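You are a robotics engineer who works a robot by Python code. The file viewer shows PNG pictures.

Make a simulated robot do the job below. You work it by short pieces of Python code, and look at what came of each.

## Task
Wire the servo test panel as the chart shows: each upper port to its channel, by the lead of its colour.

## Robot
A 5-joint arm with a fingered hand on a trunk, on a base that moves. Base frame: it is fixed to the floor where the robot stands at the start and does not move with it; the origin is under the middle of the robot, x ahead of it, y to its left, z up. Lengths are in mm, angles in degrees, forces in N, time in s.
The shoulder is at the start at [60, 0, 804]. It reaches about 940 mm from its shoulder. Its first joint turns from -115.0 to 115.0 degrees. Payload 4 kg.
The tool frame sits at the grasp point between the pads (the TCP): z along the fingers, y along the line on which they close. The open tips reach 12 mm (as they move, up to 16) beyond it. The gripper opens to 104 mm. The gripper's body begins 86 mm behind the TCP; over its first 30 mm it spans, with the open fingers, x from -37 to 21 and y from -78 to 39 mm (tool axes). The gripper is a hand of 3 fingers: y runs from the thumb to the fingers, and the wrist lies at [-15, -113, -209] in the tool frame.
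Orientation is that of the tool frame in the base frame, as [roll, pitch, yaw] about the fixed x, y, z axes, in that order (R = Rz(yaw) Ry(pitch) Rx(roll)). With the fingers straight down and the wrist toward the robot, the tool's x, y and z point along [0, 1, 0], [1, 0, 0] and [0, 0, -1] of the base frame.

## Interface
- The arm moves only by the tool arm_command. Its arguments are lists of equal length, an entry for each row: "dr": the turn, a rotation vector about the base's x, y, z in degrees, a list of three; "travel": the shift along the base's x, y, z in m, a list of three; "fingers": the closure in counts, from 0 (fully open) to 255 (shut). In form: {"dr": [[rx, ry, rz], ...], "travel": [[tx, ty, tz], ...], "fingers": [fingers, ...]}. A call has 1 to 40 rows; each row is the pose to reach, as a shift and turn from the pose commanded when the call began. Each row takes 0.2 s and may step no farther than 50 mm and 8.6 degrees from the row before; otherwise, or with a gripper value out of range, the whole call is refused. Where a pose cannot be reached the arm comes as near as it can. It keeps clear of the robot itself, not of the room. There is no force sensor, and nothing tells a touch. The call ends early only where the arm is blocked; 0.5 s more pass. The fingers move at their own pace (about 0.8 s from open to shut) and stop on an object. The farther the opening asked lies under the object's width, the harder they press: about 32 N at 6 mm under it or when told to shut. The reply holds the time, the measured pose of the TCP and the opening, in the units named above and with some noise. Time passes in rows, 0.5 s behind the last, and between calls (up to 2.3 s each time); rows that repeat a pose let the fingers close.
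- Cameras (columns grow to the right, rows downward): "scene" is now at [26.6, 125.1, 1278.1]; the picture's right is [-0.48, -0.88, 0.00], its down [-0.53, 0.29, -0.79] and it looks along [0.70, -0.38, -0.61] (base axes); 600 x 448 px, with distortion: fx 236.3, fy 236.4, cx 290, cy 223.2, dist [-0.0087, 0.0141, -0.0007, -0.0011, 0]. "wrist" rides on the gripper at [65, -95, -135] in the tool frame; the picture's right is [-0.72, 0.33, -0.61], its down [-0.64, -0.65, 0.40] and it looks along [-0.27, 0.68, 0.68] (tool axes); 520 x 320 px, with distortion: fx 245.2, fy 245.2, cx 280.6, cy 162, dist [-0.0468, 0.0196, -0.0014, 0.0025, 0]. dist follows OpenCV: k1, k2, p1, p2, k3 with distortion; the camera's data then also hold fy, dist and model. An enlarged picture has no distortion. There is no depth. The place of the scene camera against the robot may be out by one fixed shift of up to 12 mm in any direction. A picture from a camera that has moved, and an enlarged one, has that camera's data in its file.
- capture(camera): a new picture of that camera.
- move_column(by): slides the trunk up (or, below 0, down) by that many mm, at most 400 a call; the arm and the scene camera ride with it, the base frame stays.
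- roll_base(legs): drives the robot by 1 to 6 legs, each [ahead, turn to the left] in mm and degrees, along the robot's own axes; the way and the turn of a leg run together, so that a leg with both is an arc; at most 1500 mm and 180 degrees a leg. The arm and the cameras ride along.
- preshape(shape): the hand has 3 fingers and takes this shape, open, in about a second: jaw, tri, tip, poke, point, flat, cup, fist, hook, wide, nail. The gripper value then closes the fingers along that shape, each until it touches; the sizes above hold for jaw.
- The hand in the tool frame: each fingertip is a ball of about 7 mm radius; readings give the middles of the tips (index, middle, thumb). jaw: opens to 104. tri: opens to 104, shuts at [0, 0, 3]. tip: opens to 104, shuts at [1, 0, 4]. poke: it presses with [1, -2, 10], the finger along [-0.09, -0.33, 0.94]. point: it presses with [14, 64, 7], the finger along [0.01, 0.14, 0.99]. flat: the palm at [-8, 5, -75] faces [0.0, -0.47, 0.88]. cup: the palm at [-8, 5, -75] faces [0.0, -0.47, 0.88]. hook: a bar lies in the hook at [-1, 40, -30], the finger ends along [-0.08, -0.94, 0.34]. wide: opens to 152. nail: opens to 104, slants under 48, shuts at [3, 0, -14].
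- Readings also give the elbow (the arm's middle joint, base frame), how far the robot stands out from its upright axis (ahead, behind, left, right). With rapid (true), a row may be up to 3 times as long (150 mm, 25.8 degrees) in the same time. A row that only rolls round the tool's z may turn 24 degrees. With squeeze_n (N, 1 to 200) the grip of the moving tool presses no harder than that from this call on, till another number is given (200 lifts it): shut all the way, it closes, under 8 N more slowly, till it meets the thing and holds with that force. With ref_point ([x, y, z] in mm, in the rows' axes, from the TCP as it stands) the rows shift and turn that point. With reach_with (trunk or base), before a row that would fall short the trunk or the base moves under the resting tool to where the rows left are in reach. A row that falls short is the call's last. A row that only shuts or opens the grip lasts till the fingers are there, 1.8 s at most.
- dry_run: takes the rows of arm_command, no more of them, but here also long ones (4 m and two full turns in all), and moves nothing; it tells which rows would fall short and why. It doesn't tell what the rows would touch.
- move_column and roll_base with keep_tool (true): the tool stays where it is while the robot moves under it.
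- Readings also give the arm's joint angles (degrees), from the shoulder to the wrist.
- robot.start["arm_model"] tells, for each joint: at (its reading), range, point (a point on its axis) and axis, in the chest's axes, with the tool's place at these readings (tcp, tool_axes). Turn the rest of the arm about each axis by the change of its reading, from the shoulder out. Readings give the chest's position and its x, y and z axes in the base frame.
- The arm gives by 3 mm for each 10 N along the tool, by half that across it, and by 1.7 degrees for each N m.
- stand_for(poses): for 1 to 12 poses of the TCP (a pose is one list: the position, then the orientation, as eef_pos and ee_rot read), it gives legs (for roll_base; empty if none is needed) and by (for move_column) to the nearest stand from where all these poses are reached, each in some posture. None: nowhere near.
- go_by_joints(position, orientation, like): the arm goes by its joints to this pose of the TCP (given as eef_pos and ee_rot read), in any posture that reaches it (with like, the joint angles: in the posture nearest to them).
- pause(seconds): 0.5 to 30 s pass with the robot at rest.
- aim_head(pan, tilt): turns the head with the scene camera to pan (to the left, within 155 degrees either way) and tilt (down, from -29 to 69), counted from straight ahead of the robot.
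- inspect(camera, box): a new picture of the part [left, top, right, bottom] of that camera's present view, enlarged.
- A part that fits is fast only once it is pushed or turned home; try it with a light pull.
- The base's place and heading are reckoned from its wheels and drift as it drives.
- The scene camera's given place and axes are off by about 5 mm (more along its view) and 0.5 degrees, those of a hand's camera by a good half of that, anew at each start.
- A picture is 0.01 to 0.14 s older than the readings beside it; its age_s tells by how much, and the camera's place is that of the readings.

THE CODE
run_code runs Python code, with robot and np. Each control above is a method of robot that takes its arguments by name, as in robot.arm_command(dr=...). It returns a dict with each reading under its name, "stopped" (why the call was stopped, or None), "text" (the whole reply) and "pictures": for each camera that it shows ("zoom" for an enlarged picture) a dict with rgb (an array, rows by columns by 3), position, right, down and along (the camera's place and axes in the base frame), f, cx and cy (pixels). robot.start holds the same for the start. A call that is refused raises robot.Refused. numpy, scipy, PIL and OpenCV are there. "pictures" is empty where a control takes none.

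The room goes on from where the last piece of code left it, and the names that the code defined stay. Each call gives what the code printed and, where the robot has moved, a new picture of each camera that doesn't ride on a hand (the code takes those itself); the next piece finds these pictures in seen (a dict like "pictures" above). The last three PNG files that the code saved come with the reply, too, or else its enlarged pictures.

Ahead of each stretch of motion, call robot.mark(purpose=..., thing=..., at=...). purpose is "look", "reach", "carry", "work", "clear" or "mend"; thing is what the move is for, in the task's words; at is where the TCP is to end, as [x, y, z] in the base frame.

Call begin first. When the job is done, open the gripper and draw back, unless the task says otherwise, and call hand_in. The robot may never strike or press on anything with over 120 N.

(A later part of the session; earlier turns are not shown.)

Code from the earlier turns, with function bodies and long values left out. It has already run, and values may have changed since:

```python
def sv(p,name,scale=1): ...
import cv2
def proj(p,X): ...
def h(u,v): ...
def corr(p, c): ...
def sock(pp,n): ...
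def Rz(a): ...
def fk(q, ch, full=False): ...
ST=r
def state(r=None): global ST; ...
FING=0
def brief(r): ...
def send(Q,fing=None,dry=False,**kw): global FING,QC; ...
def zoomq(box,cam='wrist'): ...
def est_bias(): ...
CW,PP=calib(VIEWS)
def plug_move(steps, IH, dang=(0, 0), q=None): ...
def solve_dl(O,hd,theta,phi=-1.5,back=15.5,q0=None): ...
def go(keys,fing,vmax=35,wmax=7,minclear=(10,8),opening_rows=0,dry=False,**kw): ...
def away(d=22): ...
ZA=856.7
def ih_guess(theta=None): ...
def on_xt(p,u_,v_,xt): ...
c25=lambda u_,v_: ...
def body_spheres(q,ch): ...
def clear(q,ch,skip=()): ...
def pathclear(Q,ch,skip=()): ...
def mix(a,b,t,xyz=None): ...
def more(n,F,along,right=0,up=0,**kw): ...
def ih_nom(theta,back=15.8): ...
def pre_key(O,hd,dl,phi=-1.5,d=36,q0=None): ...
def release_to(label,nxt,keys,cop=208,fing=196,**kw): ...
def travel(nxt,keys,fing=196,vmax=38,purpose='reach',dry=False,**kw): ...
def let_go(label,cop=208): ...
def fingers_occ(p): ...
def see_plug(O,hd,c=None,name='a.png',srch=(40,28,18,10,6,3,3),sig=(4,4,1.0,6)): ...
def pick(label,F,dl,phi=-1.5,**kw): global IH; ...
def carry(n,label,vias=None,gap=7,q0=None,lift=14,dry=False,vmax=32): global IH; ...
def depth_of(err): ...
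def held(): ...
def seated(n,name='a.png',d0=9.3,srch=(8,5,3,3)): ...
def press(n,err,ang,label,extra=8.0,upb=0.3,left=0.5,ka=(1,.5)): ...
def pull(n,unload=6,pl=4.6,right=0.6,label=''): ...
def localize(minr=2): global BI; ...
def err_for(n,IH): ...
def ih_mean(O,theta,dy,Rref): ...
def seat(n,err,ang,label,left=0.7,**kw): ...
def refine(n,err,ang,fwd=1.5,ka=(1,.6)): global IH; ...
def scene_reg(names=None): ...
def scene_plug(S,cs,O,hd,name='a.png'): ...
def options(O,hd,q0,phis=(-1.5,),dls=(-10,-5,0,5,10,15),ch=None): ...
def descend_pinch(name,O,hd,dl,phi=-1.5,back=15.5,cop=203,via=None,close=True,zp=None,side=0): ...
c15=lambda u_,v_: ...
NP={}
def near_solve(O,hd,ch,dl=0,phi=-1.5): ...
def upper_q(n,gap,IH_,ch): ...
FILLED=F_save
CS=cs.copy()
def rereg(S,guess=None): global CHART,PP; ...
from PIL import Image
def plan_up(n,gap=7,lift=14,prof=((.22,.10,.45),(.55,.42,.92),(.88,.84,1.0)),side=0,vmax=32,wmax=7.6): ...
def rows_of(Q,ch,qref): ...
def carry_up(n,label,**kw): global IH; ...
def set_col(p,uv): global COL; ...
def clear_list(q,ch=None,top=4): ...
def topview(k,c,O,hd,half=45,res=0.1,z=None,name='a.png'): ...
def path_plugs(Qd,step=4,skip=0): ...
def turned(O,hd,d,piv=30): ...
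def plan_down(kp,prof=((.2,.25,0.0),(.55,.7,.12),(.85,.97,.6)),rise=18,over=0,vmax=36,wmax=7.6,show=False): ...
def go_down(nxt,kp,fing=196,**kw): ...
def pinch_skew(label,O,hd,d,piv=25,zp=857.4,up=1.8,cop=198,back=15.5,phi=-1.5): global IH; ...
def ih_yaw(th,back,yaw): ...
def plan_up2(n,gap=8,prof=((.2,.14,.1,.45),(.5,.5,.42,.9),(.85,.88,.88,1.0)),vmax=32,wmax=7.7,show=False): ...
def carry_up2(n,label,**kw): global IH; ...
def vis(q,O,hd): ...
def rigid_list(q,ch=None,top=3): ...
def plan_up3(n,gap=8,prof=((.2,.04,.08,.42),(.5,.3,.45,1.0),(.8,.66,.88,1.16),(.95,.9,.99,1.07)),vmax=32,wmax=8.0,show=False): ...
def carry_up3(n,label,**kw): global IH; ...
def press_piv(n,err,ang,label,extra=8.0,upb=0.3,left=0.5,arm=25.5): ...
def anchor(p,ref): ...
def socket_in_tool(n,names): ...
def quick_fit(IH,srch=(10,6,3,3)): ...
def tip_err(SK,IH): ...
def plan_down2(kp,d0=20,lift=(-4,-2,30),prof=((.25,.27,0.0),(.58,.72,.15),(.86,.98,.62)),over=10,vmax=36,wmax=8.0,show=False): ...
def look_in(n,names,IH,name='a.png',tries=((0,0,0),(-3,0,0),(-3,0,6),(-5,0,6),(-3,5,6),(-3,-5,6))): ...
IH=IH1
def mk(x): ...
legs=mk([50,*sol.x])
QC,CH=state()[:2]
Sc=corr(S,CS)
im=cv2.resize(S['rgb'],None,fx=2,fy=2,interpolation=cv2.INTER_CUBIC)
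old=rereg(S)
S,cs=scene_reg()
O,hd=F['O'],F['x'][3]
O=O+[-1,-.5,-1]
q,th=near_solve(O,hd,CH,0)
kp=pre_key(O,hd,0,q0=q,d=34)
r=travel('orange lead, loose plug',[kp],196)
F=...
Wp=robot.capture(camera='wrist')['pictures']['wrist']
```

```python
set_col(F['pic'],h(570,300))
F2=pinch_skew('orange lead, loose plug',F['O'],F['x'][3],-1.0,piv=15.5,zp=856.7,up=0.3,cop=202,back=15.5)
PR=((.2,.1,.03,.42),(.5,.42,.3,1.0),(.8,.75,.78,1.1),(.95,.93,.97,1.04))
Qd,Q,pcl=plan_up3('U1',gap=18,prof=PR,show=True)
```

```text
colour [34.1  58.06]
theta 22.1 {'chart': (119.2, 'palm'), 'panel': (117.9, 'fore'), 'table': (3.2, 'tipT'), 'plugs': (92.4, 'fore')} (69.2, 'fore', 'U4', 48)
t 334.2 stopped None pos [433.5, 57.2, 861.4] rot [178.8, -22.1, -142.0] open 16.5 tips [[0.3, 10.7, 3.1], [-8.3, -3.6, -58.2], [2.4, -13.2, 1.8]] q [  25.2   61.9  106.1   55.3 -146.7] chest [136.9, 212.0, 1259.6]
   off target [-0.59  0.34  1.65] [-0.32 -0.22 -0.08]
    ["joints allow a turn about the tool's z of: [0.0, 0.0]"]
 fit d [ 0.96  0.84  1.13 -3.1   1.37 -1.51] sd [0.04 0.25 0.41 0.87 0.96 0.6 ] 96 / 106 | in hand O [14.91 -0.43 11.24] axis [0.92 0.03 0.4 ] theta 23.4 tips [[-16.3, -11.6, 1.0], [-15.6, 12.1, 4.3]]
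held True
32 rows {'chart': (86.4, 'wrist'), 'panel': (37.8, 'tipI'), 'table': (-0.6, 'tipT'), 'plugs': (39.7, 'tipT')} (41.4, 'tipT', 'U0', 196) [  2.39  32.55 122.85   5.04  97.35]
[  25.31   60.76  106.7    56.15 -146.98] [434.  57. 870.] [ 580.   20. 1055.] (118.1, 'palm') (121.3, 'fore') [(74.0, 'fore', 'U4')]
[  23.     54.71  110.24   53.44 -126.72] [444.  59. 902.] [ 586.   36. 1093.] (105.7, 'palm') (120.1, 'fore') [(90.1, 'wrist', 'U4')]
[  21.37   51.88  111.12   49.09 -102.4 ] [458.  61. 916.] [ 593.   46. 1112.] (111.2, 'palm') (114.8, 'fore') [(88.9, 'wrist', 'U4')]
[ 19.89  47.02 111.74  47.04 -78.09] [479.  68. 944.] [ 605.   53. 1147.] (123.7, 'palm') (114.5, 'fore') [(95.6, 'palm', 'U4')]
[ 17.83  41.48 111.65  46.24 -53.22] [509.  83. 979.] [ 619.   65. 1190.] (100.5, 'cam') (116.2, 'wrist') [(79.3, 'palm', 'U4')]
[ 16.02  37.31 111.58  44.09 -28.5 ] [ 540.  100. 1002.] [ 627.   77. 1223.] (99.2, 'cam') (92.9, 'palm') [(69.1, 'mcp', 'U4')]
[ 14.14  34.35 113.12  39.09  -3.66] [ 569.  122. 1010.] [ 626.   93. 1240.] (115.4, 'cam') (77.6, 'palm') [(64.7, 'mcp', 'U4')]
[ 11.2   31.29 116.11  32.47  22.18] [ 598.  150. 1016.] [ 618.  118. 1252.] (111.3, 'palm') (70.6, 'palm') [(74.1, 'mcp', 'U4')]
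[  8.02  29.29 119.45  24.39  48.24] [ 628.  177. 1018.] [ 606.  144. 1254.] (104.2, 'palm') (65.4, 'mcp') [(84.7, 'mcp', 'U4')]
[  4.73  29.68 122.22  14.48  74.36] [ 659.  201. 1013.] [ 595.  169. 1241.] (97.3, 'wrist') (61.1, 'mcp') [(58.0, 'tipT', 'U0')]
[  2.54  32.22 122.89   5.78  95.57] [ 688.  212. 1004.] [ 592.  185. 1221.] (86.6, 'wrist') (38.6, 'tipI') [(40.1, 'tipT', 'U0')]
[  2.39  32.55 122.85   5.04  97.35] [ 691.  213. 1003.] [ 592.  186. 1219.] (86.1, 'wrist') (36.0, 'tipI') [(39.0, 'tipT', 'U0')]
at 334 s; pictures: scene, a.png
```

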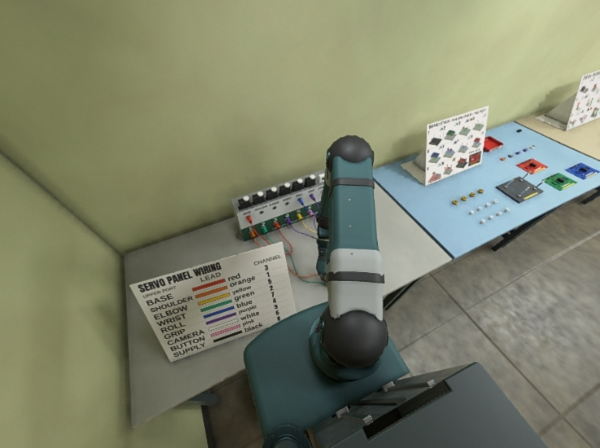

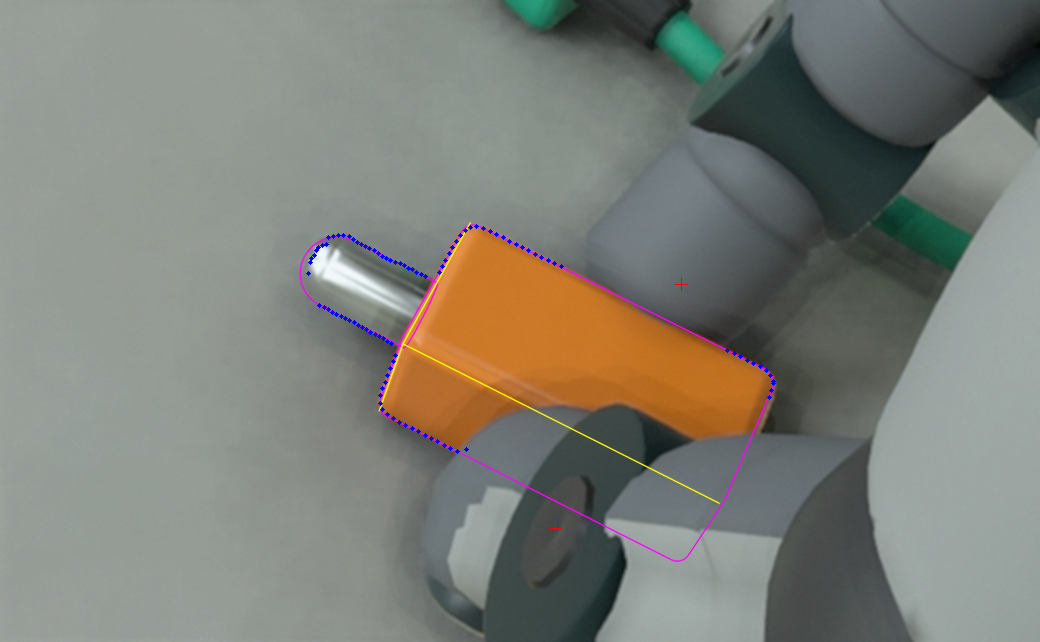

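```python
IH=ih_mean(IH[0]+[-.1,.1,.5],23.5,0.015,IH[1])
F,err,ang=carry_up3('U1','orange plug to SHOULDER port',gap=17,prof=PR)
SK=socket_in_tool('U1',['U1','U2','U3']);F,IH,t0=quick_fit(IH);e2_,a2_=tip_err(SK,IH);print(e2_,a2_,F['inl'],F['n'])
```

```text
32 rows {'chart': (88.0, 'wrist'), 'panel': (37.0, 'tipI'), 'table': (-0.6, 'tipT'), 'plugs': (39.7, 'tipT')} (41.4, 'tipT', 'U0', 196) [  2.36  32.56 122.49   5.74  98.02]
t 341.3 stopped None pos [691.0, 213.3, 1003.5] rot [-140.2, -19.3, -12.1] open 12.2 tips [[0.3, 10.7, 3.1], [-7.1, -3.4, -59.0], [1.9, -12.2, 2.0]] q [  2.3  32.5 122.8   5.2  98.1] chest [137.1, 212.2, 1259.5]
   off target [-0.95  0.66 -0.5 ] [-0.05 -0.28  0.  ]
    ["joints allow a turn about the tool's z of: [0.0, -20.0]"]
 fit d [ 0.25  0.24 -0.07  0.64 -0.37 -0.11] sd [0.05 0.26 0.47 0.87 0.79 0.47] 87 / 110 | in hand O [15.06 -0.54 11.83] axis [0.92 0.02 0.39] theta 23.1 tips [[-16.8, -11.6, 1.7], [-16.2, 11.2, 4.4]]
 rings ['U1', 'U2', 'U3'] shift [ 0.7  -0.13 -0.29  0.01  0.    0.01] 
 TIP along -17.43 right -1.02 up 0.14 | axis right 0.3 up 0.4
 rings ['U1', 'U2', 'U3'] [ 0.7  -0.13 -0.29  0.01  0.    0.01]
[-17.42  -1.01   0.31] [0.35 0.43] 88 110
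at 341 s; pictures: scene, a.png, w.png
```

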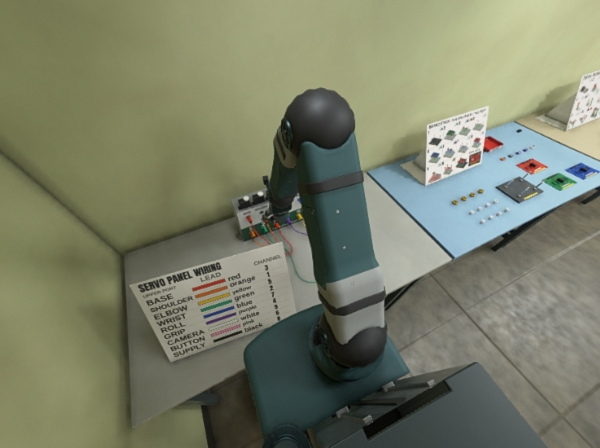

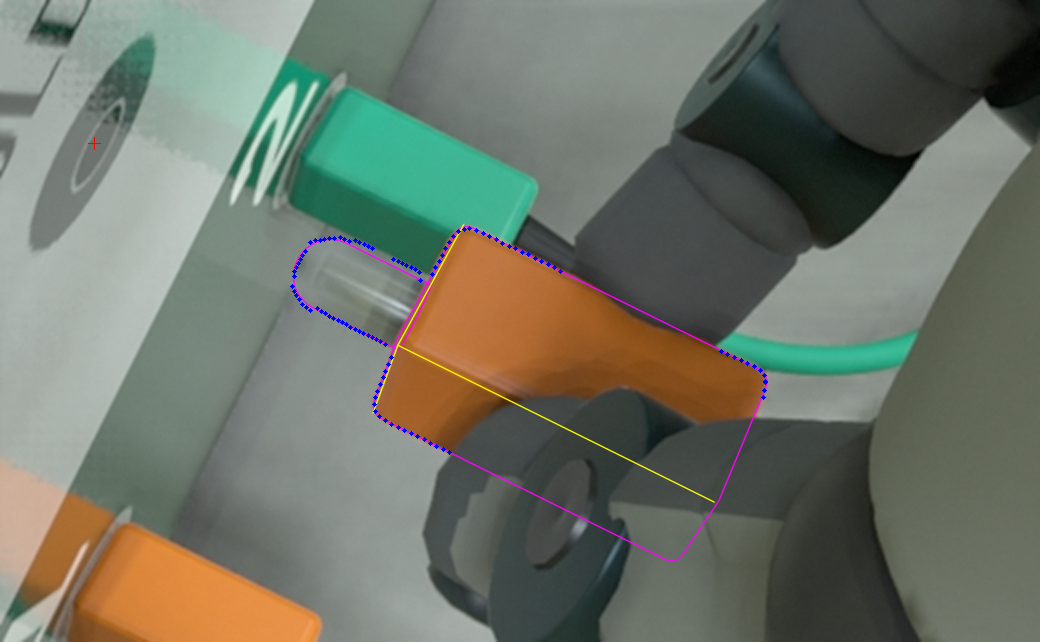

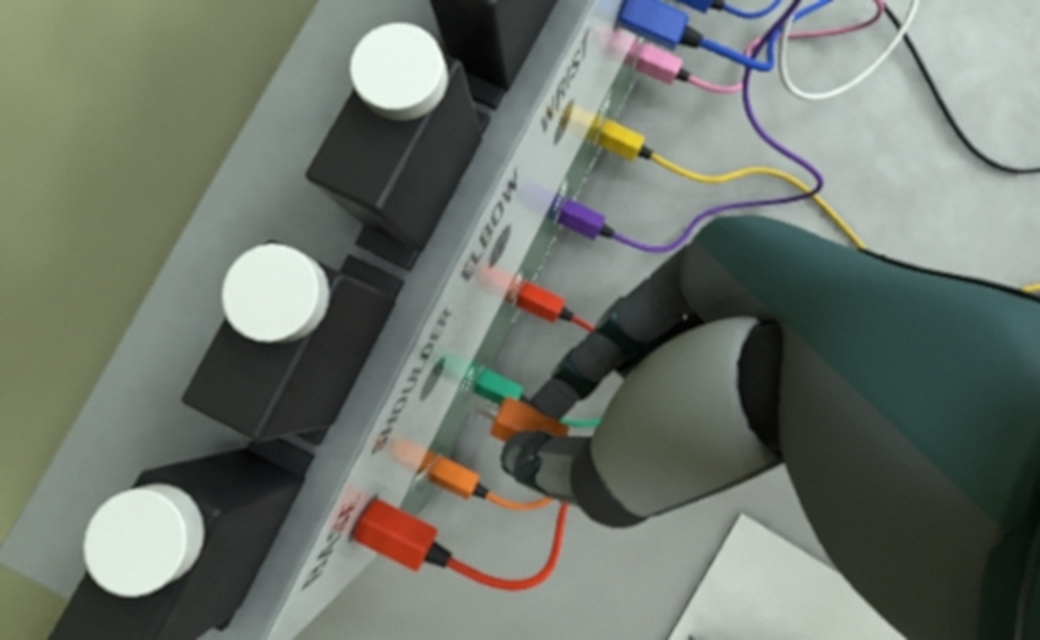

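```python
em=np.array([-17.4,-1.0,-0.25])
F=press('U1',em,a2_,'orange plug into SHOULDER port',left=0.7)
print([l for l in ST['text'].split('\n') if l.startswith('chest ax')]);sv(F['pic'],'c.png',scale=2)
```

```text
t 343.5 stopped None pos [721.5, 213.1, 1005.5] rot [-140.1, -18.7, -12.2] open 10.8 tips [[0.8, 9.8, 2.1], [-7.1, -3.4, -59.0], [1.1, -10.3, 2.6]] q [  2.1  35.5 115.9   9.8  98.3] chest [134.8, 212.8, 1259.9]
   off target [-5.26 -0.43  0.85] [ 0.05  0.07 -0.12]
    ["joints allow a turn about the tool's z of: [0.0, -20.0]"]
 SEATED U1 depth 9.27 [ 0.41  0.19  0.43 -0.19  0.84] 56 / 56 axis right -0.6 up 0.6 cam bias [-5.99 -0.48  0.18]
['chest axes: [[0.9998, -0.0207, 0.0014], [0.0207, 0.9998, 0.0002], [-0.0014, -0.0002, 1.0]]']
at 343 s; pictures: scene, b.png, c.png
```

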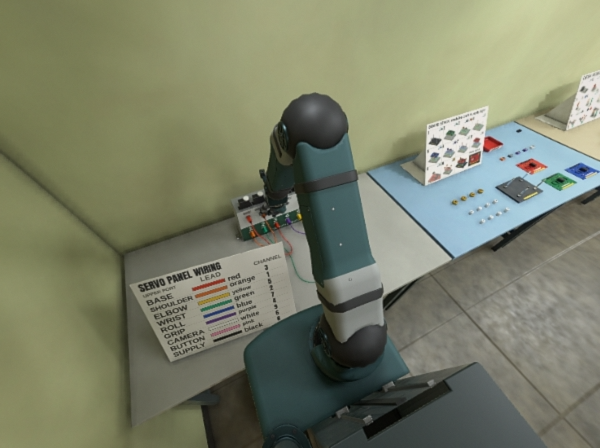

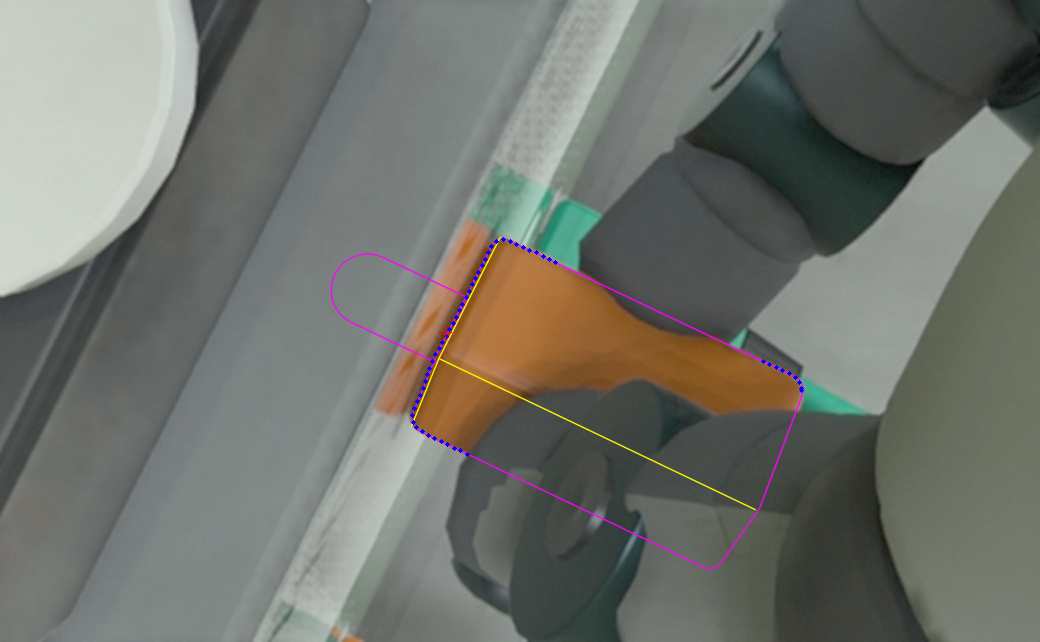

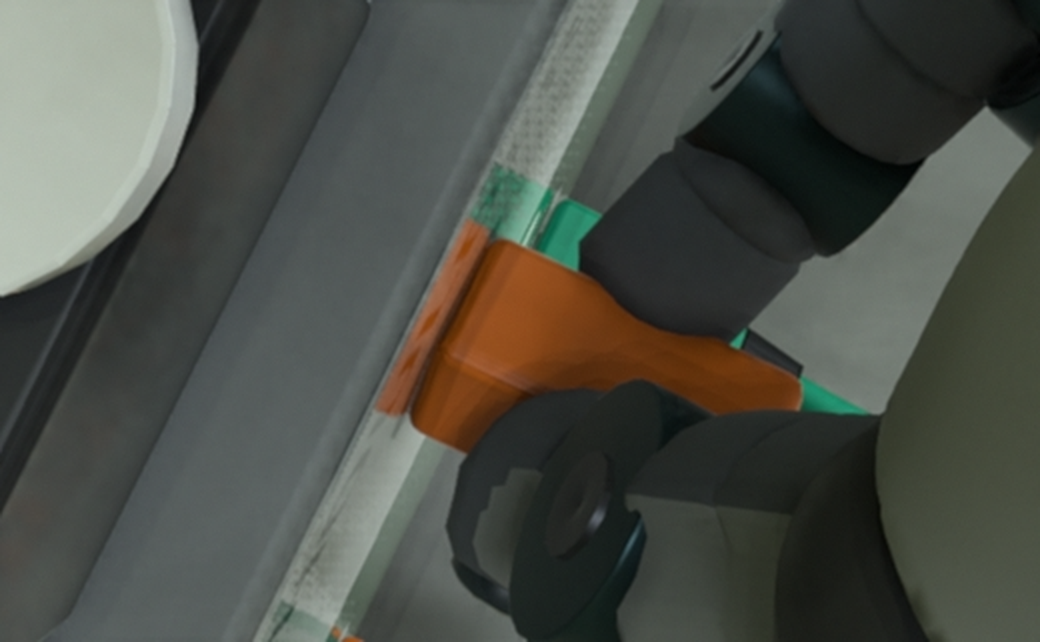

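```python
F=pull('U1',label='orange plug in SHOULDER port',right=1.3);sv(F['pic'],'b.png',scale=2)
Wp=robot.capture(camera='wrist')['pictures']['wrist'];sv(Wp,'w.png',scale=2)
```

```text
t 344.2 stopped None pos [718.8, 213.4, 1004.9] rot [-140.3, -19.0, -12.0] open 10.9 tips [[0.8, 9.8, 2.1], [-7.1, -3.4, -59.0], [1.6, -10.7, 2.3]] q [  2.3  35.1 116.7   9.   98.1] chest [136.4, 212.5, 1259.5]
   off target [-2.01  1.38  0.25] [-0.13 -0.18  0.02]
    ["joints allow a turn about the tool's z of: [0.0, -20.0]"]
t 345.1 stopped None pos [717.3, 212.0, 1003.9] rot [-140.2, -19.2, -12.1] open 10.7 tips [[0.9, 9.3, 4.0], [-8.2, -3.2, -58.2], [3.2, -13.4, 3.0]] q [  2.3  34.8 117.5   8.3  98.1] chest [136.9, 212.3, 1259.6]
   off target [ 1.09  0.14 -0.76] [-0.06 -0.4  -0.05]
    ["joints allow a turn about the tool's z of: [0.0, -20.0]"]
 SEATED U1 depth 9.30 [-0.03  0.32  0.79 -0.16  0.15] 64 / 65 axis right -0.0 up 0.2 cam bias [ 1.15 -0.29 -0.18]
at 345 s; pictures: scene, a.png, b.png, w.png
```

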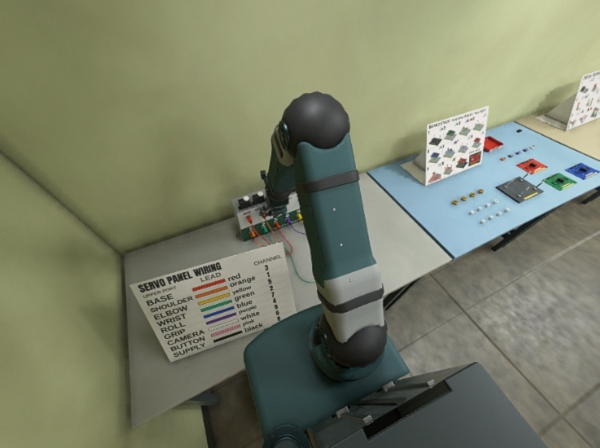

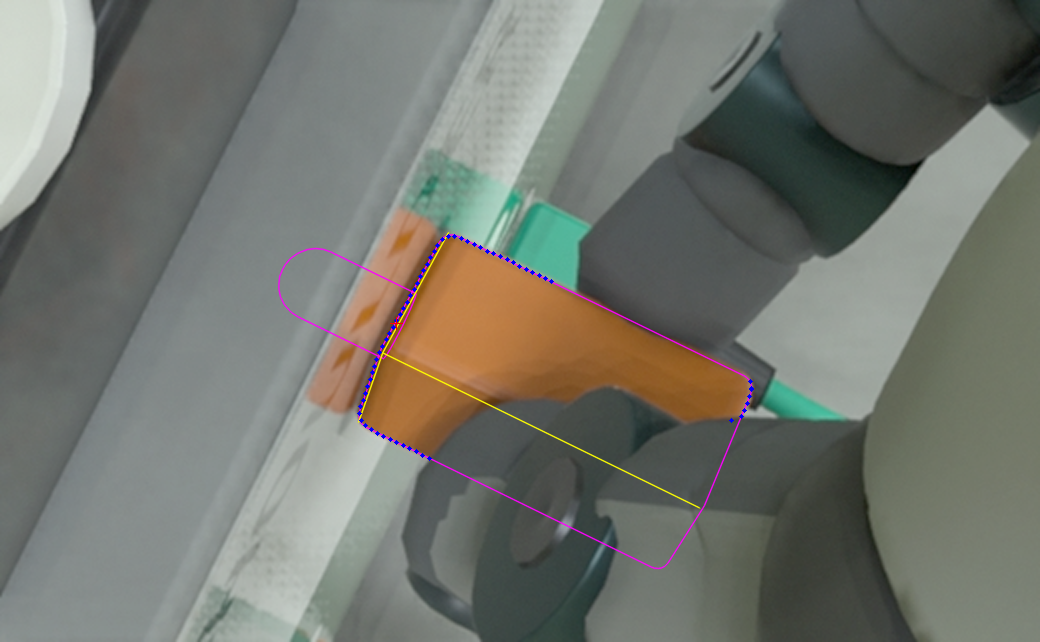

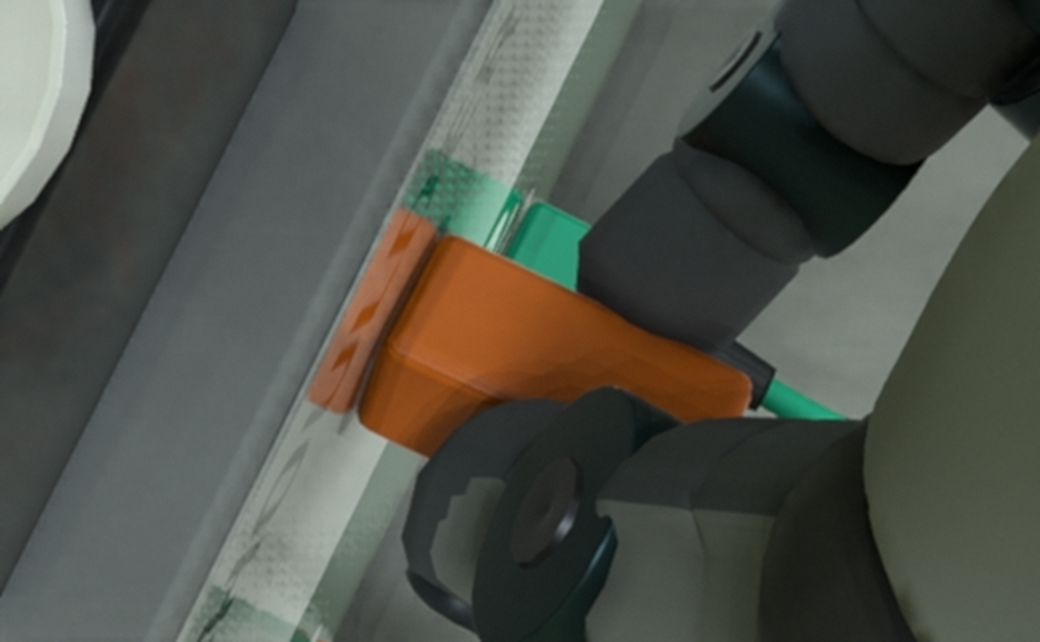

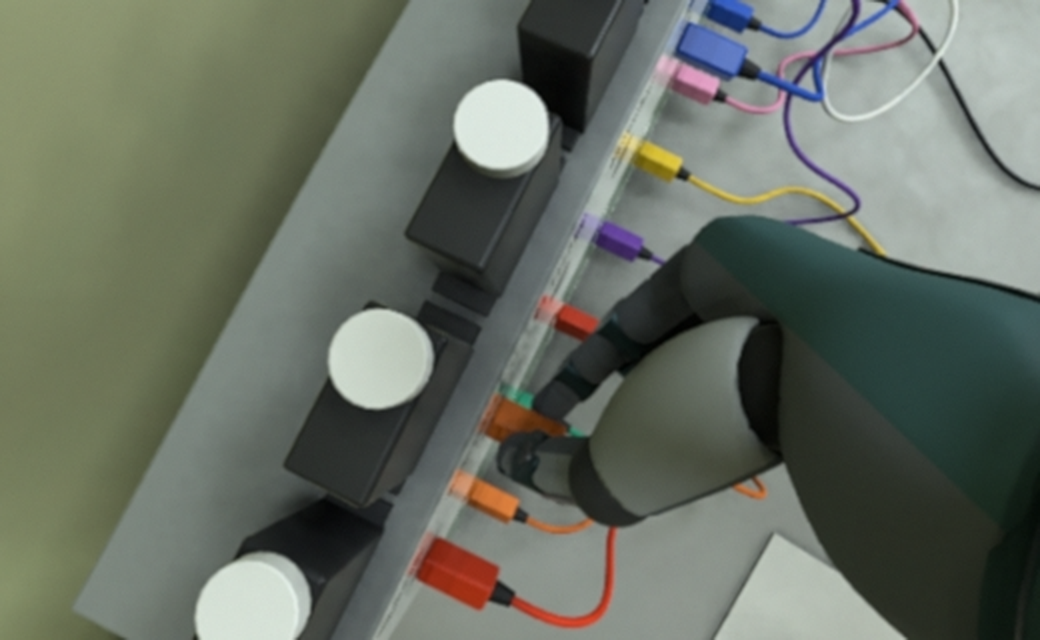

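```python
FILLED.add('U1');COL=None
O,hd=NP['yellow'];O=O+[-2.5,0,-1.3];print(O,hd)
q,th=near_solve(O,hd,CH,5);kp=pre_key(O,hd,5,q0=q,d=34);print(th,q)
Qd,Q,pcl=plan_down2(kp,d0=22,lift=(-6,-4,12),prof=((.25,.25,0.0),(.58,.7,.15),(.86,.98,.62)),over=0,show=True)
assert pcl['chart'][0]>40 and len(Q)<=40
let_go('orange plug in SHOULDER port')
robot.mark(purpose='reach',thing='yellow lead, loose plug',at=kp[:3].round().tolist())
r=send(Q,[FING]*3+[196]*(len(Q)-3))
F=see_plug(O,hd)
for i in range(2): F=see_plug(F['O'],F['x'][3])
Wp=robot.capture(camera='wrist')['pictures']['wrist'];sv(Wp,'w.png',scale=2)
options(F['O'],F['x'][3],QC,dls=(0,2,4,6,8))
z=zoomq((215,150,365,310),'scene');sv(z,'c.png',scale=2)
```

```text
[359.9  -23.42 855.4 ] -179.1576720607455
38.92384526929911 [  43.83   70.47   91.99   70.29 -127.9 ]
30 rows {'chart': (110.6, 'wrist'), 'panel': (11.1, 'tipI'), 'table': (33.6, 'tipT'), 'plugs': (-4.2, 'tipT')} later (24.7, 'tipI', 'U1', 16)
[  3.01  33.39 118.31   9.31  98.06] [ 712.  205. 1012.] [ 615.  180. 1228.] (15.1, 'tipI') [(2.0, 'tipT', 'U1'), (4.4, 'tipI', 'U1')]
[  3.7   31.81 119.26   9.94  98.06] [ 708.  200. 1020.] [ 610.  175. 1236.] (19.6, 'tipI') [(11.8, 'tipT', 'U1'), (12.9, 'tipI', 'U1')]
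[  4.05  30.65 119.28  11.66  96.24] [ 705.  197. 1027.] [ 610.  173. 1244.] (22.5, 'tipI') [(18.9, 'tipI', 'U1'), (19.7, 'tipT', 'U1')]
[  4.49  29.97 118.19  14.99  91.34] [ 702.  195. 1033.] [ 616.  169. 1254.] (25.4, 'tipI') [(24.7, 'tipI', 'U1'), (26.5, 'tipT', 'U1')]
[  5.62  29.62 116.84  19.39  82.83] [ 693.  188. 1036.] [ 621.  160. 1261.] (34.4, 'tipI') [(34.5, 'tipI', 'U1'), (34.7, 'tipT', 'U1')]
[  6.88  29.46 115.59  23.54  74.18] [ 682.  180. 1038.] [ 626.  150. 1268.] (42.5, 'pip') [(43.1, 'tipT', 'U1'), (44.5, 'tipI', 'U1')]
[ 11.16  30.08 112.26  34.66  47.72] [ 643.  150. 1041.] [ 635.  114. 1277.] (55.0, 'mcp') [(74.1, 'prox', 'U4'), (74.2, 'pip', 'U4')]
[ 16.01  32.07 109.87  43.64  20.73] [ 596.  115. 1040.] [ 636.   74. 1271.] (72.2, 'palm') [(66.8, 'prox', 'U4'), (68.0, 'prox', 'U4')]
[ 22.79  35.09 109.34  50.24  -7.84] [ 536.   71. 1031.] [ 619.   23. 1249.] (108.5, 'palm') [(73.7, 'mcp', 'U4'), (77.9, 'prox', 'U4')]
[ 29.66  39.48 108.26  55.93 -36.2 ] [ 482.   30. 1017.] [ 596.  -28. 1218.] (148.1, 'palm') [(98.8, 'palm', 'U5'), (106.8, 'mcp', 'U4')]
[ 37.25  45.81 106.08  60.79 -64.54] [430.  -7. 992.] [ 564.  -81. 1174.] (166.9, 'fore') [(130.8, 'palm', 'U5'), (143.4, 'palm', 'U5')]
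[ 42.98  53.73 101.65  65.74 -91.08] [396. -32. 956.] [ 539. -122. 1124.] (176.2, 'fore') [(148.8, 'wrist', 'U7'), (149.5, 'wrist', 'U6')]
[  44.32   61.84   95.73   71.01 -114.56] [387. -38. 917.] [ 538. -137. 1073.] (170.6, 'fore') [(121.2, 'fore', 'U7'), (128.3, 'wrist', 'U7')]
[  44.91   67.27   91.19   74.34 -127.83] [386. -39. 890.] [ 538. -144. 1040.] (168.1, 'fore') [(107.0, 'fore', 'U7'), (119.7, 'wrist', 'U7')]
t 346.4 stopped None pos [715.6, 212.8, 1004.6] rot [-140.2, -19.0, -12.1] open 18.6 tips [[0.5, 15.9, 4.2], [-8.9, -3.0, -51.6], [0.0, -17.3, 3.2]] q [  2.4  34.8 117.6   8.4  98. ] chest [136.6, 212.2, 1259.5]
   off target [-0.61  0.94 -0.06] [-0.02 -0.2  -0.05]
    ["joints allow a turn about the tool's z of: [0.0, -20.0]"]
t 352.7 stopped None pos [384.1, -39.4, 888.6] rot [178.0, -38.9, -174.0] open 22.8 tips [[0.3, 18.9, 3.6], [-9.5, -2.7, -47.3], [-0.4, -20.0, 3.0]] q [  45.    67.2   91.4   74.1 -128. ] chest [137.0, 212.6, 1259.3]
   off target [-1.49 -0.43 -1.45] [ 0.06 -0.07  0.03]
    ["joints allow a turn about the tool's z of: [0.0, 0.0]"]
 no rings; BI [-0.58 -0.02 -0.32]
 plug [ 357.95  -22.88  856.23 -179.49] [0.19 0.29 0.46 0.15] 102 / 112 moved [-1.95  0.54]
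 no rings; BI [-0.84  0.08 -0.29]
 plug [ 357.65  -22.73  856.17 -179.45] [0.19 0.29 0.46 0.15] 105 / 116 moved [-0.3   0.16]
 no rings; BI [-0.97  0.13 -0.27]
 plug [ 357.53  -22.67  856.2  -179.47] [0.19 0.29 0.46 0.15] 105 / 116 moved [-0.12  0.05]
 phi -1.5 0:49 2:45 4:41 6:38 8:34
at 353 s; pictures: scene, a.png, w.png, c.png
```

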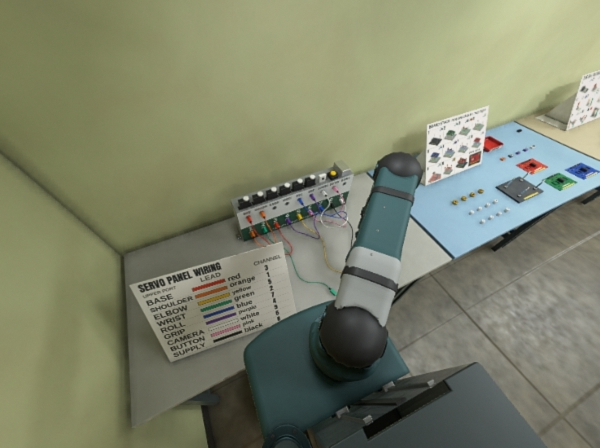

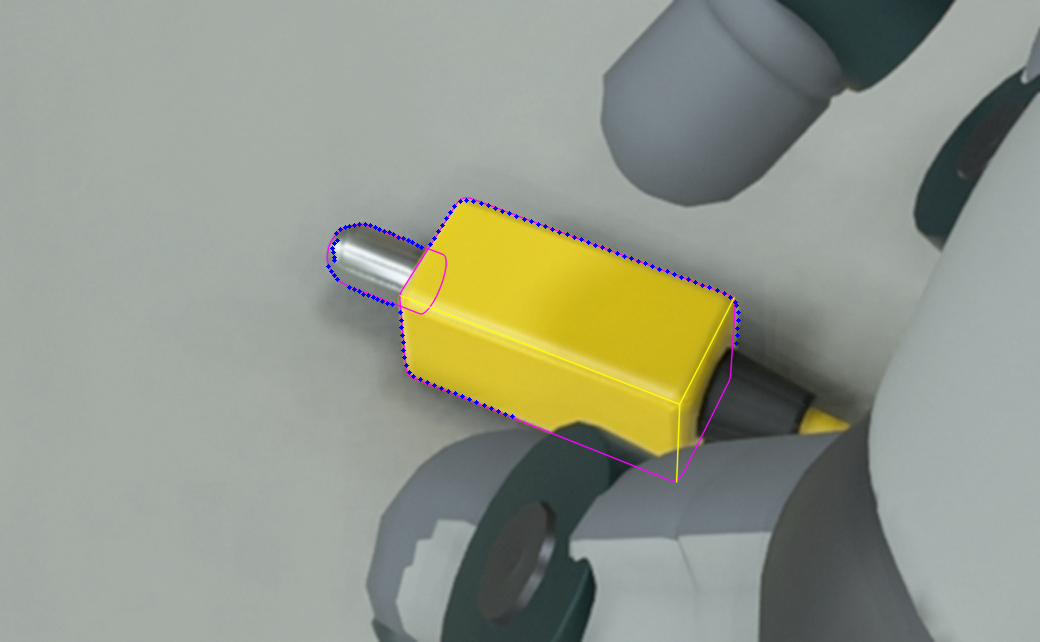

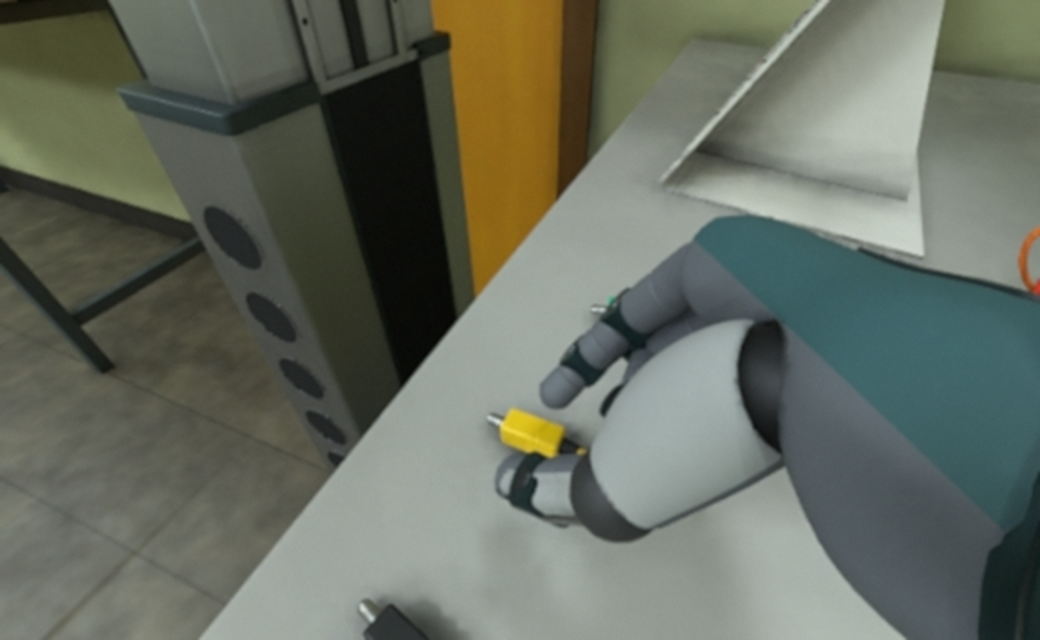

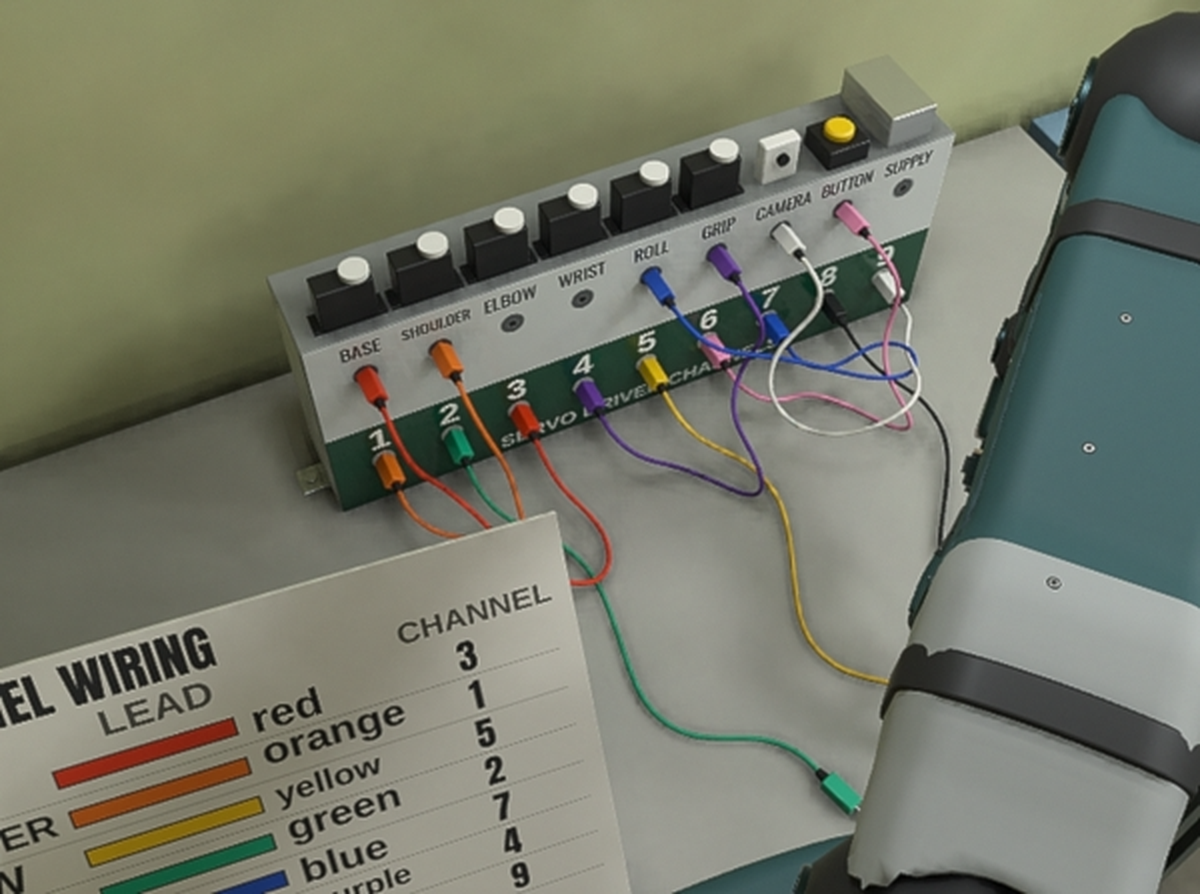

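```python
set_col(F['pic'],h(570,290));c=localize()
Fc=see_plug(F['O'],F['x'][3],c=c,srch=(8,5,3,3),sig=(4,4,3,6));cc=COL.copy();COL=None
Fl=see_plug(F['O'],F['x'][3],c=c,srch=(8,5,3,3),sig=(4,4,3,6));COL=cc
Oy=F['O']+(F['O']-robot.capture(camera='wrist')['pictures']['wrist']['position'])/200*0.7
F2=pinch_skew('yellow lead, loose plug',Oy,F['x'][3],5.0,piv=15.5,zp=857.0,up=0.3,cop=202,back=16.5)
PR=((.2,.08,.1,.42),(.5,.38,.45,1.0),(.8,.72,.86,1.13),(.95,.92,.99,1.05))
Qd,Q,pcl=plan_up3('U2',gap=8,prof=PR)
```

```text
colour [-4.1  72.33]
 no rings; BI [-1.04  0.15 -0.26]
 plug [ 357.43  -22.55  856.07 -179.47] [0.19 0.3  0.48 0.15] 106 / 116 moved [-0.1   0.12]
 plug [ 357.38  -22.5   855.98 -179.47] [0.2  0.31 0.5  0.15] 104 / 115 moved [-0.15  0.17]
theta 39.6 {'chart': (207.5, 'mcp'), 'panel': (168.1, 'fore'), 'table': (3.1, 'tipT'), 'plugs': (132.6, 'fore')} (100.9, 'fore', 'U7', 48)
t 355.3 stopped None pos [377.9, -22.0, 859.8] rot [178.2, -39.5, -173.3] open 17.7 tips [[1.1, 11.1, 3.1], [-8.0, -2.8, -58.2], [2.4, -11.4, 1.9]] q [  43.8   70.8   91.8   70.6 -127.2] chest [136.8, 212.8, 1259.3]
   off target [0.47 0.   0.56] [-0.11 -0.06  0.02]
    ["joints allow a turn about the tool's z of: [0.0, 0.0]"]
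 fit d [ 0.4   0.78  2.53 -2.47  0.08 -3.31] sd [0.12 0.28 0.41 0.8  0.57 0.42] 89 / 97 | in hand O [13.21  0.09 14.11] axis [0.77 0.06 0.64] theta 39.6 tips [[-15.7, -12.0, 0.3], [-16.7, 10.4, 3.0]]
held True
30 rows {'chart': (72.8, 'wrist'), 'panel': (27.6, 'tipI'), 'table': (-0.8, 'tipT'), 'plugs': (35.5, 'tipT')} (37.8, 'tipT', 'U1', 196) [  8.27  34.95 128.87 -17.45  99.87]
at 355 s; pictures: scene, a.png
```

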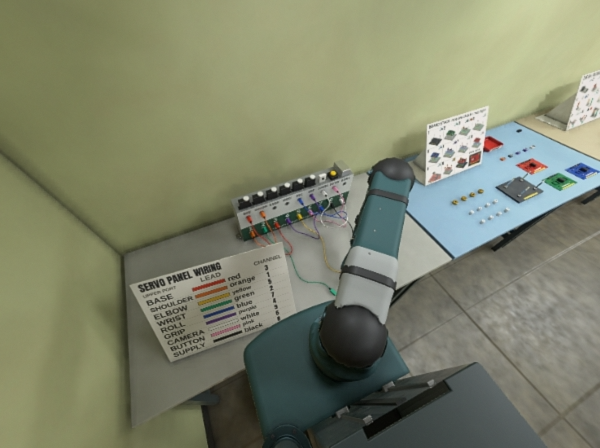

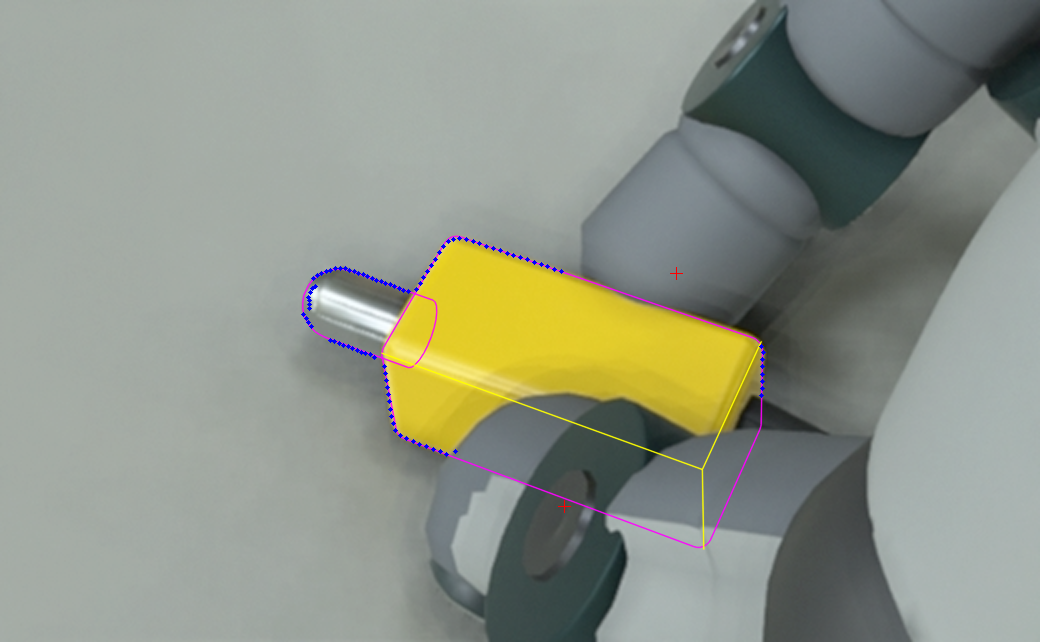

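```python
def enter(n,names,SK,err,ang,label,depth=5.0,ka=(.9,.7)):
    global IH
    gap=-err[0]
    robot.mark(purpose='work',thing=label,at=(fk(QC,CH)[0]+[gap+9,0,0]).round().tolist())
    Qs=[plug_move([(a_,-err[1]*w,(0.3-err[2])*w)],IH,dang=(-ang[0]*ka[0]*w,-ang[1]*ka[1]*w))[0] for a_,w in ((gap*.3,.5),(gap*.65,.9),(gap,1),(gap+depth*.5,1),(gap+depth,1))]
    send(Qs,255)
    I1,ea,aa=look_in(n,names,IH,tries=((0,0,0),(-1,0,3),(-1,3,0),(-1,-3,-3)));ec,_=tip_err(SK,I1);IH=I1
    corr_=-(ec-ea)[1:]+23*np.radians(aa);print(' commanded',ec,'load offset',ec-ea,'hand should shift (right, up)',corr_)
    return ec,ea,aa,corr_
IH=ih_mean(IH[0]+[-.4,0,.6],40,0.01,IH[1])
F,err,ang=carry_up3('U2','yellow plug to ELBOW port',gap=8,prof=PR)
SK=socket_in_tool('U2',['U2','U3']);F,IH,t0=quick_fit(IH);e2_,a2_=tip_err(SK,IH);print(e2_,a2_,F['inl'],F['n'])
if np.abs(a2_-ang).max()<0.8 and np.abs(a2_).max()<7 and F['inl']>0.8*F['n']:
    res=enter('U2',['U2','U3'],SK,e2_+[0.25,0,-0.5],a2_,'yellow plug into ELBOW port')
```

```text
30 rows {'chart': (75.8, 'wrist'), 'panel': (28.3, 'tipI'), 'table': (-0.8, 'tipT'), 'plugs': (35.5, 'tipT')} (37.7, 'tipT', 'U1', 196) [  8.1   34.5  128.31 -14.79 103.  ]
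t 362.0 stopped None pos [702.2, 158.9, 1002.7] rot [-135.1, -31.0, -24.4] open 9.9 tips [[1.1, 10.2, 3.7], [-8.3, -2.5, -58.1], [2.4, -10.7, 2.5]] q [  8.2  34.5 128.3 -14.7 103. ] chest [136.8, 212.8, 1259.3]
   off target [-0.58 -0.21 -0.02] [-0.06  0.1   0.12]
    ["joints allow a turn about the tool's z of: [0.0, -30.0]"]
 fit d [ 0.36  0.56 -0.8  -0.27 -1.61 -0.99] sd [0.14 0.26 0.44 0.81 0.56 0.38] 97 / 100 | in hand O [12.83 -0.19 15.23] axis [0.78 0.03 0.62] theta 38.3 tips [[-16.1, -10.9, 1.2], [-16.3, 9.9, 4.0]]
 rings ['U2', 'U3'] shift [-0.6   0.59  0.04  0.   -0.   -0.01] 
 TIP along -6.98 right -0.15 up -0.37 | axis right 1.7 up 0.8
 rings ['U2', 'U3'] [-0.6   0.59  0.04  0.   -0.   -0.01]
[-7.   -0.14 -0.3 ] [1.79 0.88] 99 101
t 363.5 stopped None pos [712.6, 159.1, 1005.0] rot [-136.2, -31.0, -22.6] open 9.3 tips [[1.1, 10.2, 3.7], [-8.3, -2.5, -58.1], [0.5, -10.8, 3.5]] q [  8.1  34.9 126.1 -12.6 101.5] chest [136.2, 212.0, 1258.8]
   off target [-2.06  0.5   0.82] [-0.06 -0.13 -0.25]
    ["joints allow a turn about the tool's z of: [0.0, -20.0]"]
 rings ['U2', 'U3'] [ 0.26 -0.47 -0.26  0.01  0.   -0.03]
 in socket: tip [ 2.58  0.07 -0.23] axis [0.18 0.26] 60 64 fingers in plug frame [[-16.0, -10.1, 3.0], [-17.1, 10.9, 3.1]]
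 commanded [ 4.71 -0.19 -0.82] load offset [ 2.13 -0.26 -0.58] hand should shift (right, up) [0.33 0.69]
at 363 s; pictures: scene, w.png, a.png
```

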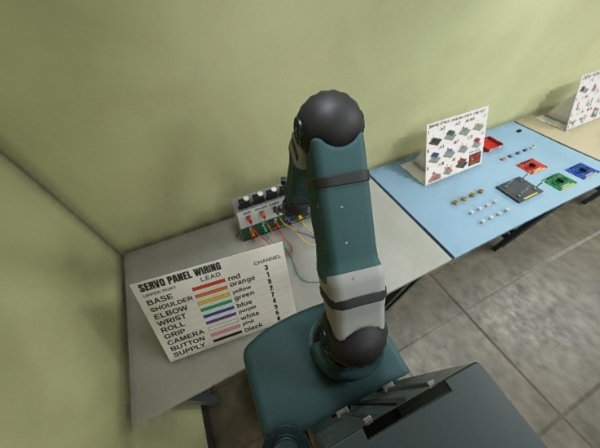

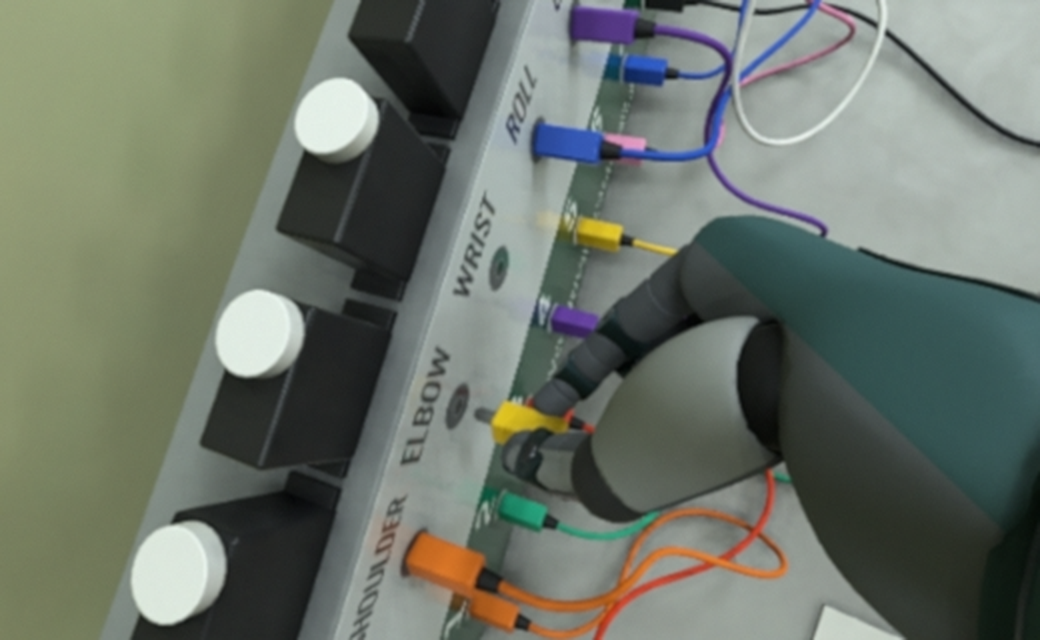

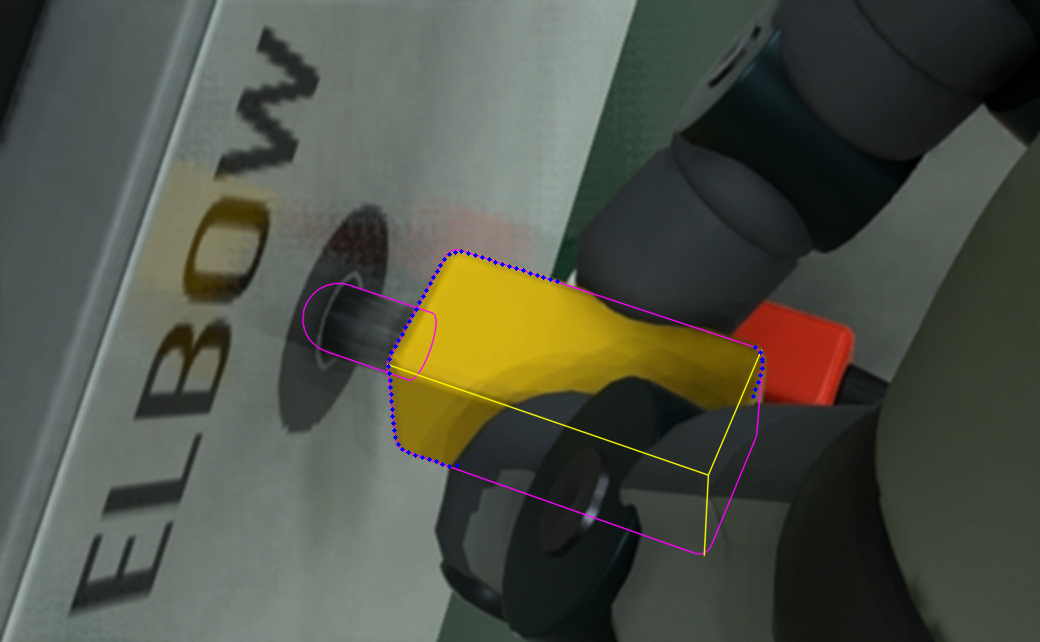

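```python
def press_on(n,res,label,left=0.7):
    ec,ea,aa,cr=res;tot=9.4+8-ec[0];cr=np.clip(cr,-3,3)
    robot.mark(purpose='work',thing=label,at=(fk(QC,CH)[0]+[tot,0,0]).round().tolist())
    st=np.linspace(0,tot,7)[1:];st[0]*=.5
    send(plug_move([(a_,cr[0]*.8*min(1,(i+1)/2)-left*min(1,a_/8),cr[1]*.8*min(1,(i+1)/2)) for i,a_ in enumerate(st)],IH),255)
    return seated(n,'b.png')
F=press_on('U2',res,'yellow plug into ELBOW port')
if F['x'][0]>8.95 and F['inl']>0.8*F['n']: F=pull('U2',label='yellow plug in ELBOW port',right=1.0)
Wp=robot.capture(camera='wrist')['pictures']['wrist'];sv(Wp,'w.png',scale=2)
```

```text
t 364.9 stopped None pos [721.4, 159.7, 1004.2] rot [-135.9, -30.7, -22.5] open 10.6 tips [[0.5, 10.0, 2.6], [-8.3, -2.5, -58.1], [0.9, -11.1, 2.0]] q [  7.8  35.7 124.  -11.  101.7] chest [135.7, 212.4, 1258.6]
   off target [-5.93  0.24 -0.52] [0.09 0.04 0.  ]
    ["joints allow a turn about the tool's z of: [0.0, -30.0]"]
 SEATED U2 depth 9.39 [ 0.05  0.14 -1.09 -0.42 -0.28] 57 / 58 axis right 0.5 up 0.2 cam bias [-6.39 -0.31  0.66]
t 365.6 stopped None pos [718.9, 159.4, 1003.9] rot [-136.0, -30.9, -22.6] open 10.8 tips [[0.5, 10.0, 2.6], [-8.3, -2.5, -58.1], [0.9, -11.1, 2.0]] q [  8.   35.4 124.7 -11.6 101.6] chest [136.3, 213.6, 1259.2]
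   off target [-2.47  1.13 -0.83] [ 0.08 -0.1  -0.15]
    ["joints allow a turn about the tool's z of: [0.0, -20.0]"]
t 366.5 stopped None pos [717.6, 158.9, 1004.5] rot [-136.0, -31.0, -22.6] open 11.6 tips [[1.2, 11.0, 2.7], [-8.0, -4.0, -57.1], [2.2, -11.7, 3.3]] q [  8.   35.2 125.3 -12.3 101.5] chest [136.4, 211.8, 1259.2]
   off target [ 0.83  0.79 -0.23] [ 0.11 -0.19 -0.15]
    ["joints allow a turn about the tool's z of: [0.0, -20.0]"]
 SEATED U2 depth 9.36 [ 0.03  0.2  -0.25 -0.51  0.08] 61 / 63 axis right 0.2 up 0.5 cam bias [ 0.9   0.84 -0.04]
at 366 s; pictures: scene, b.png, a.png, w.png
```

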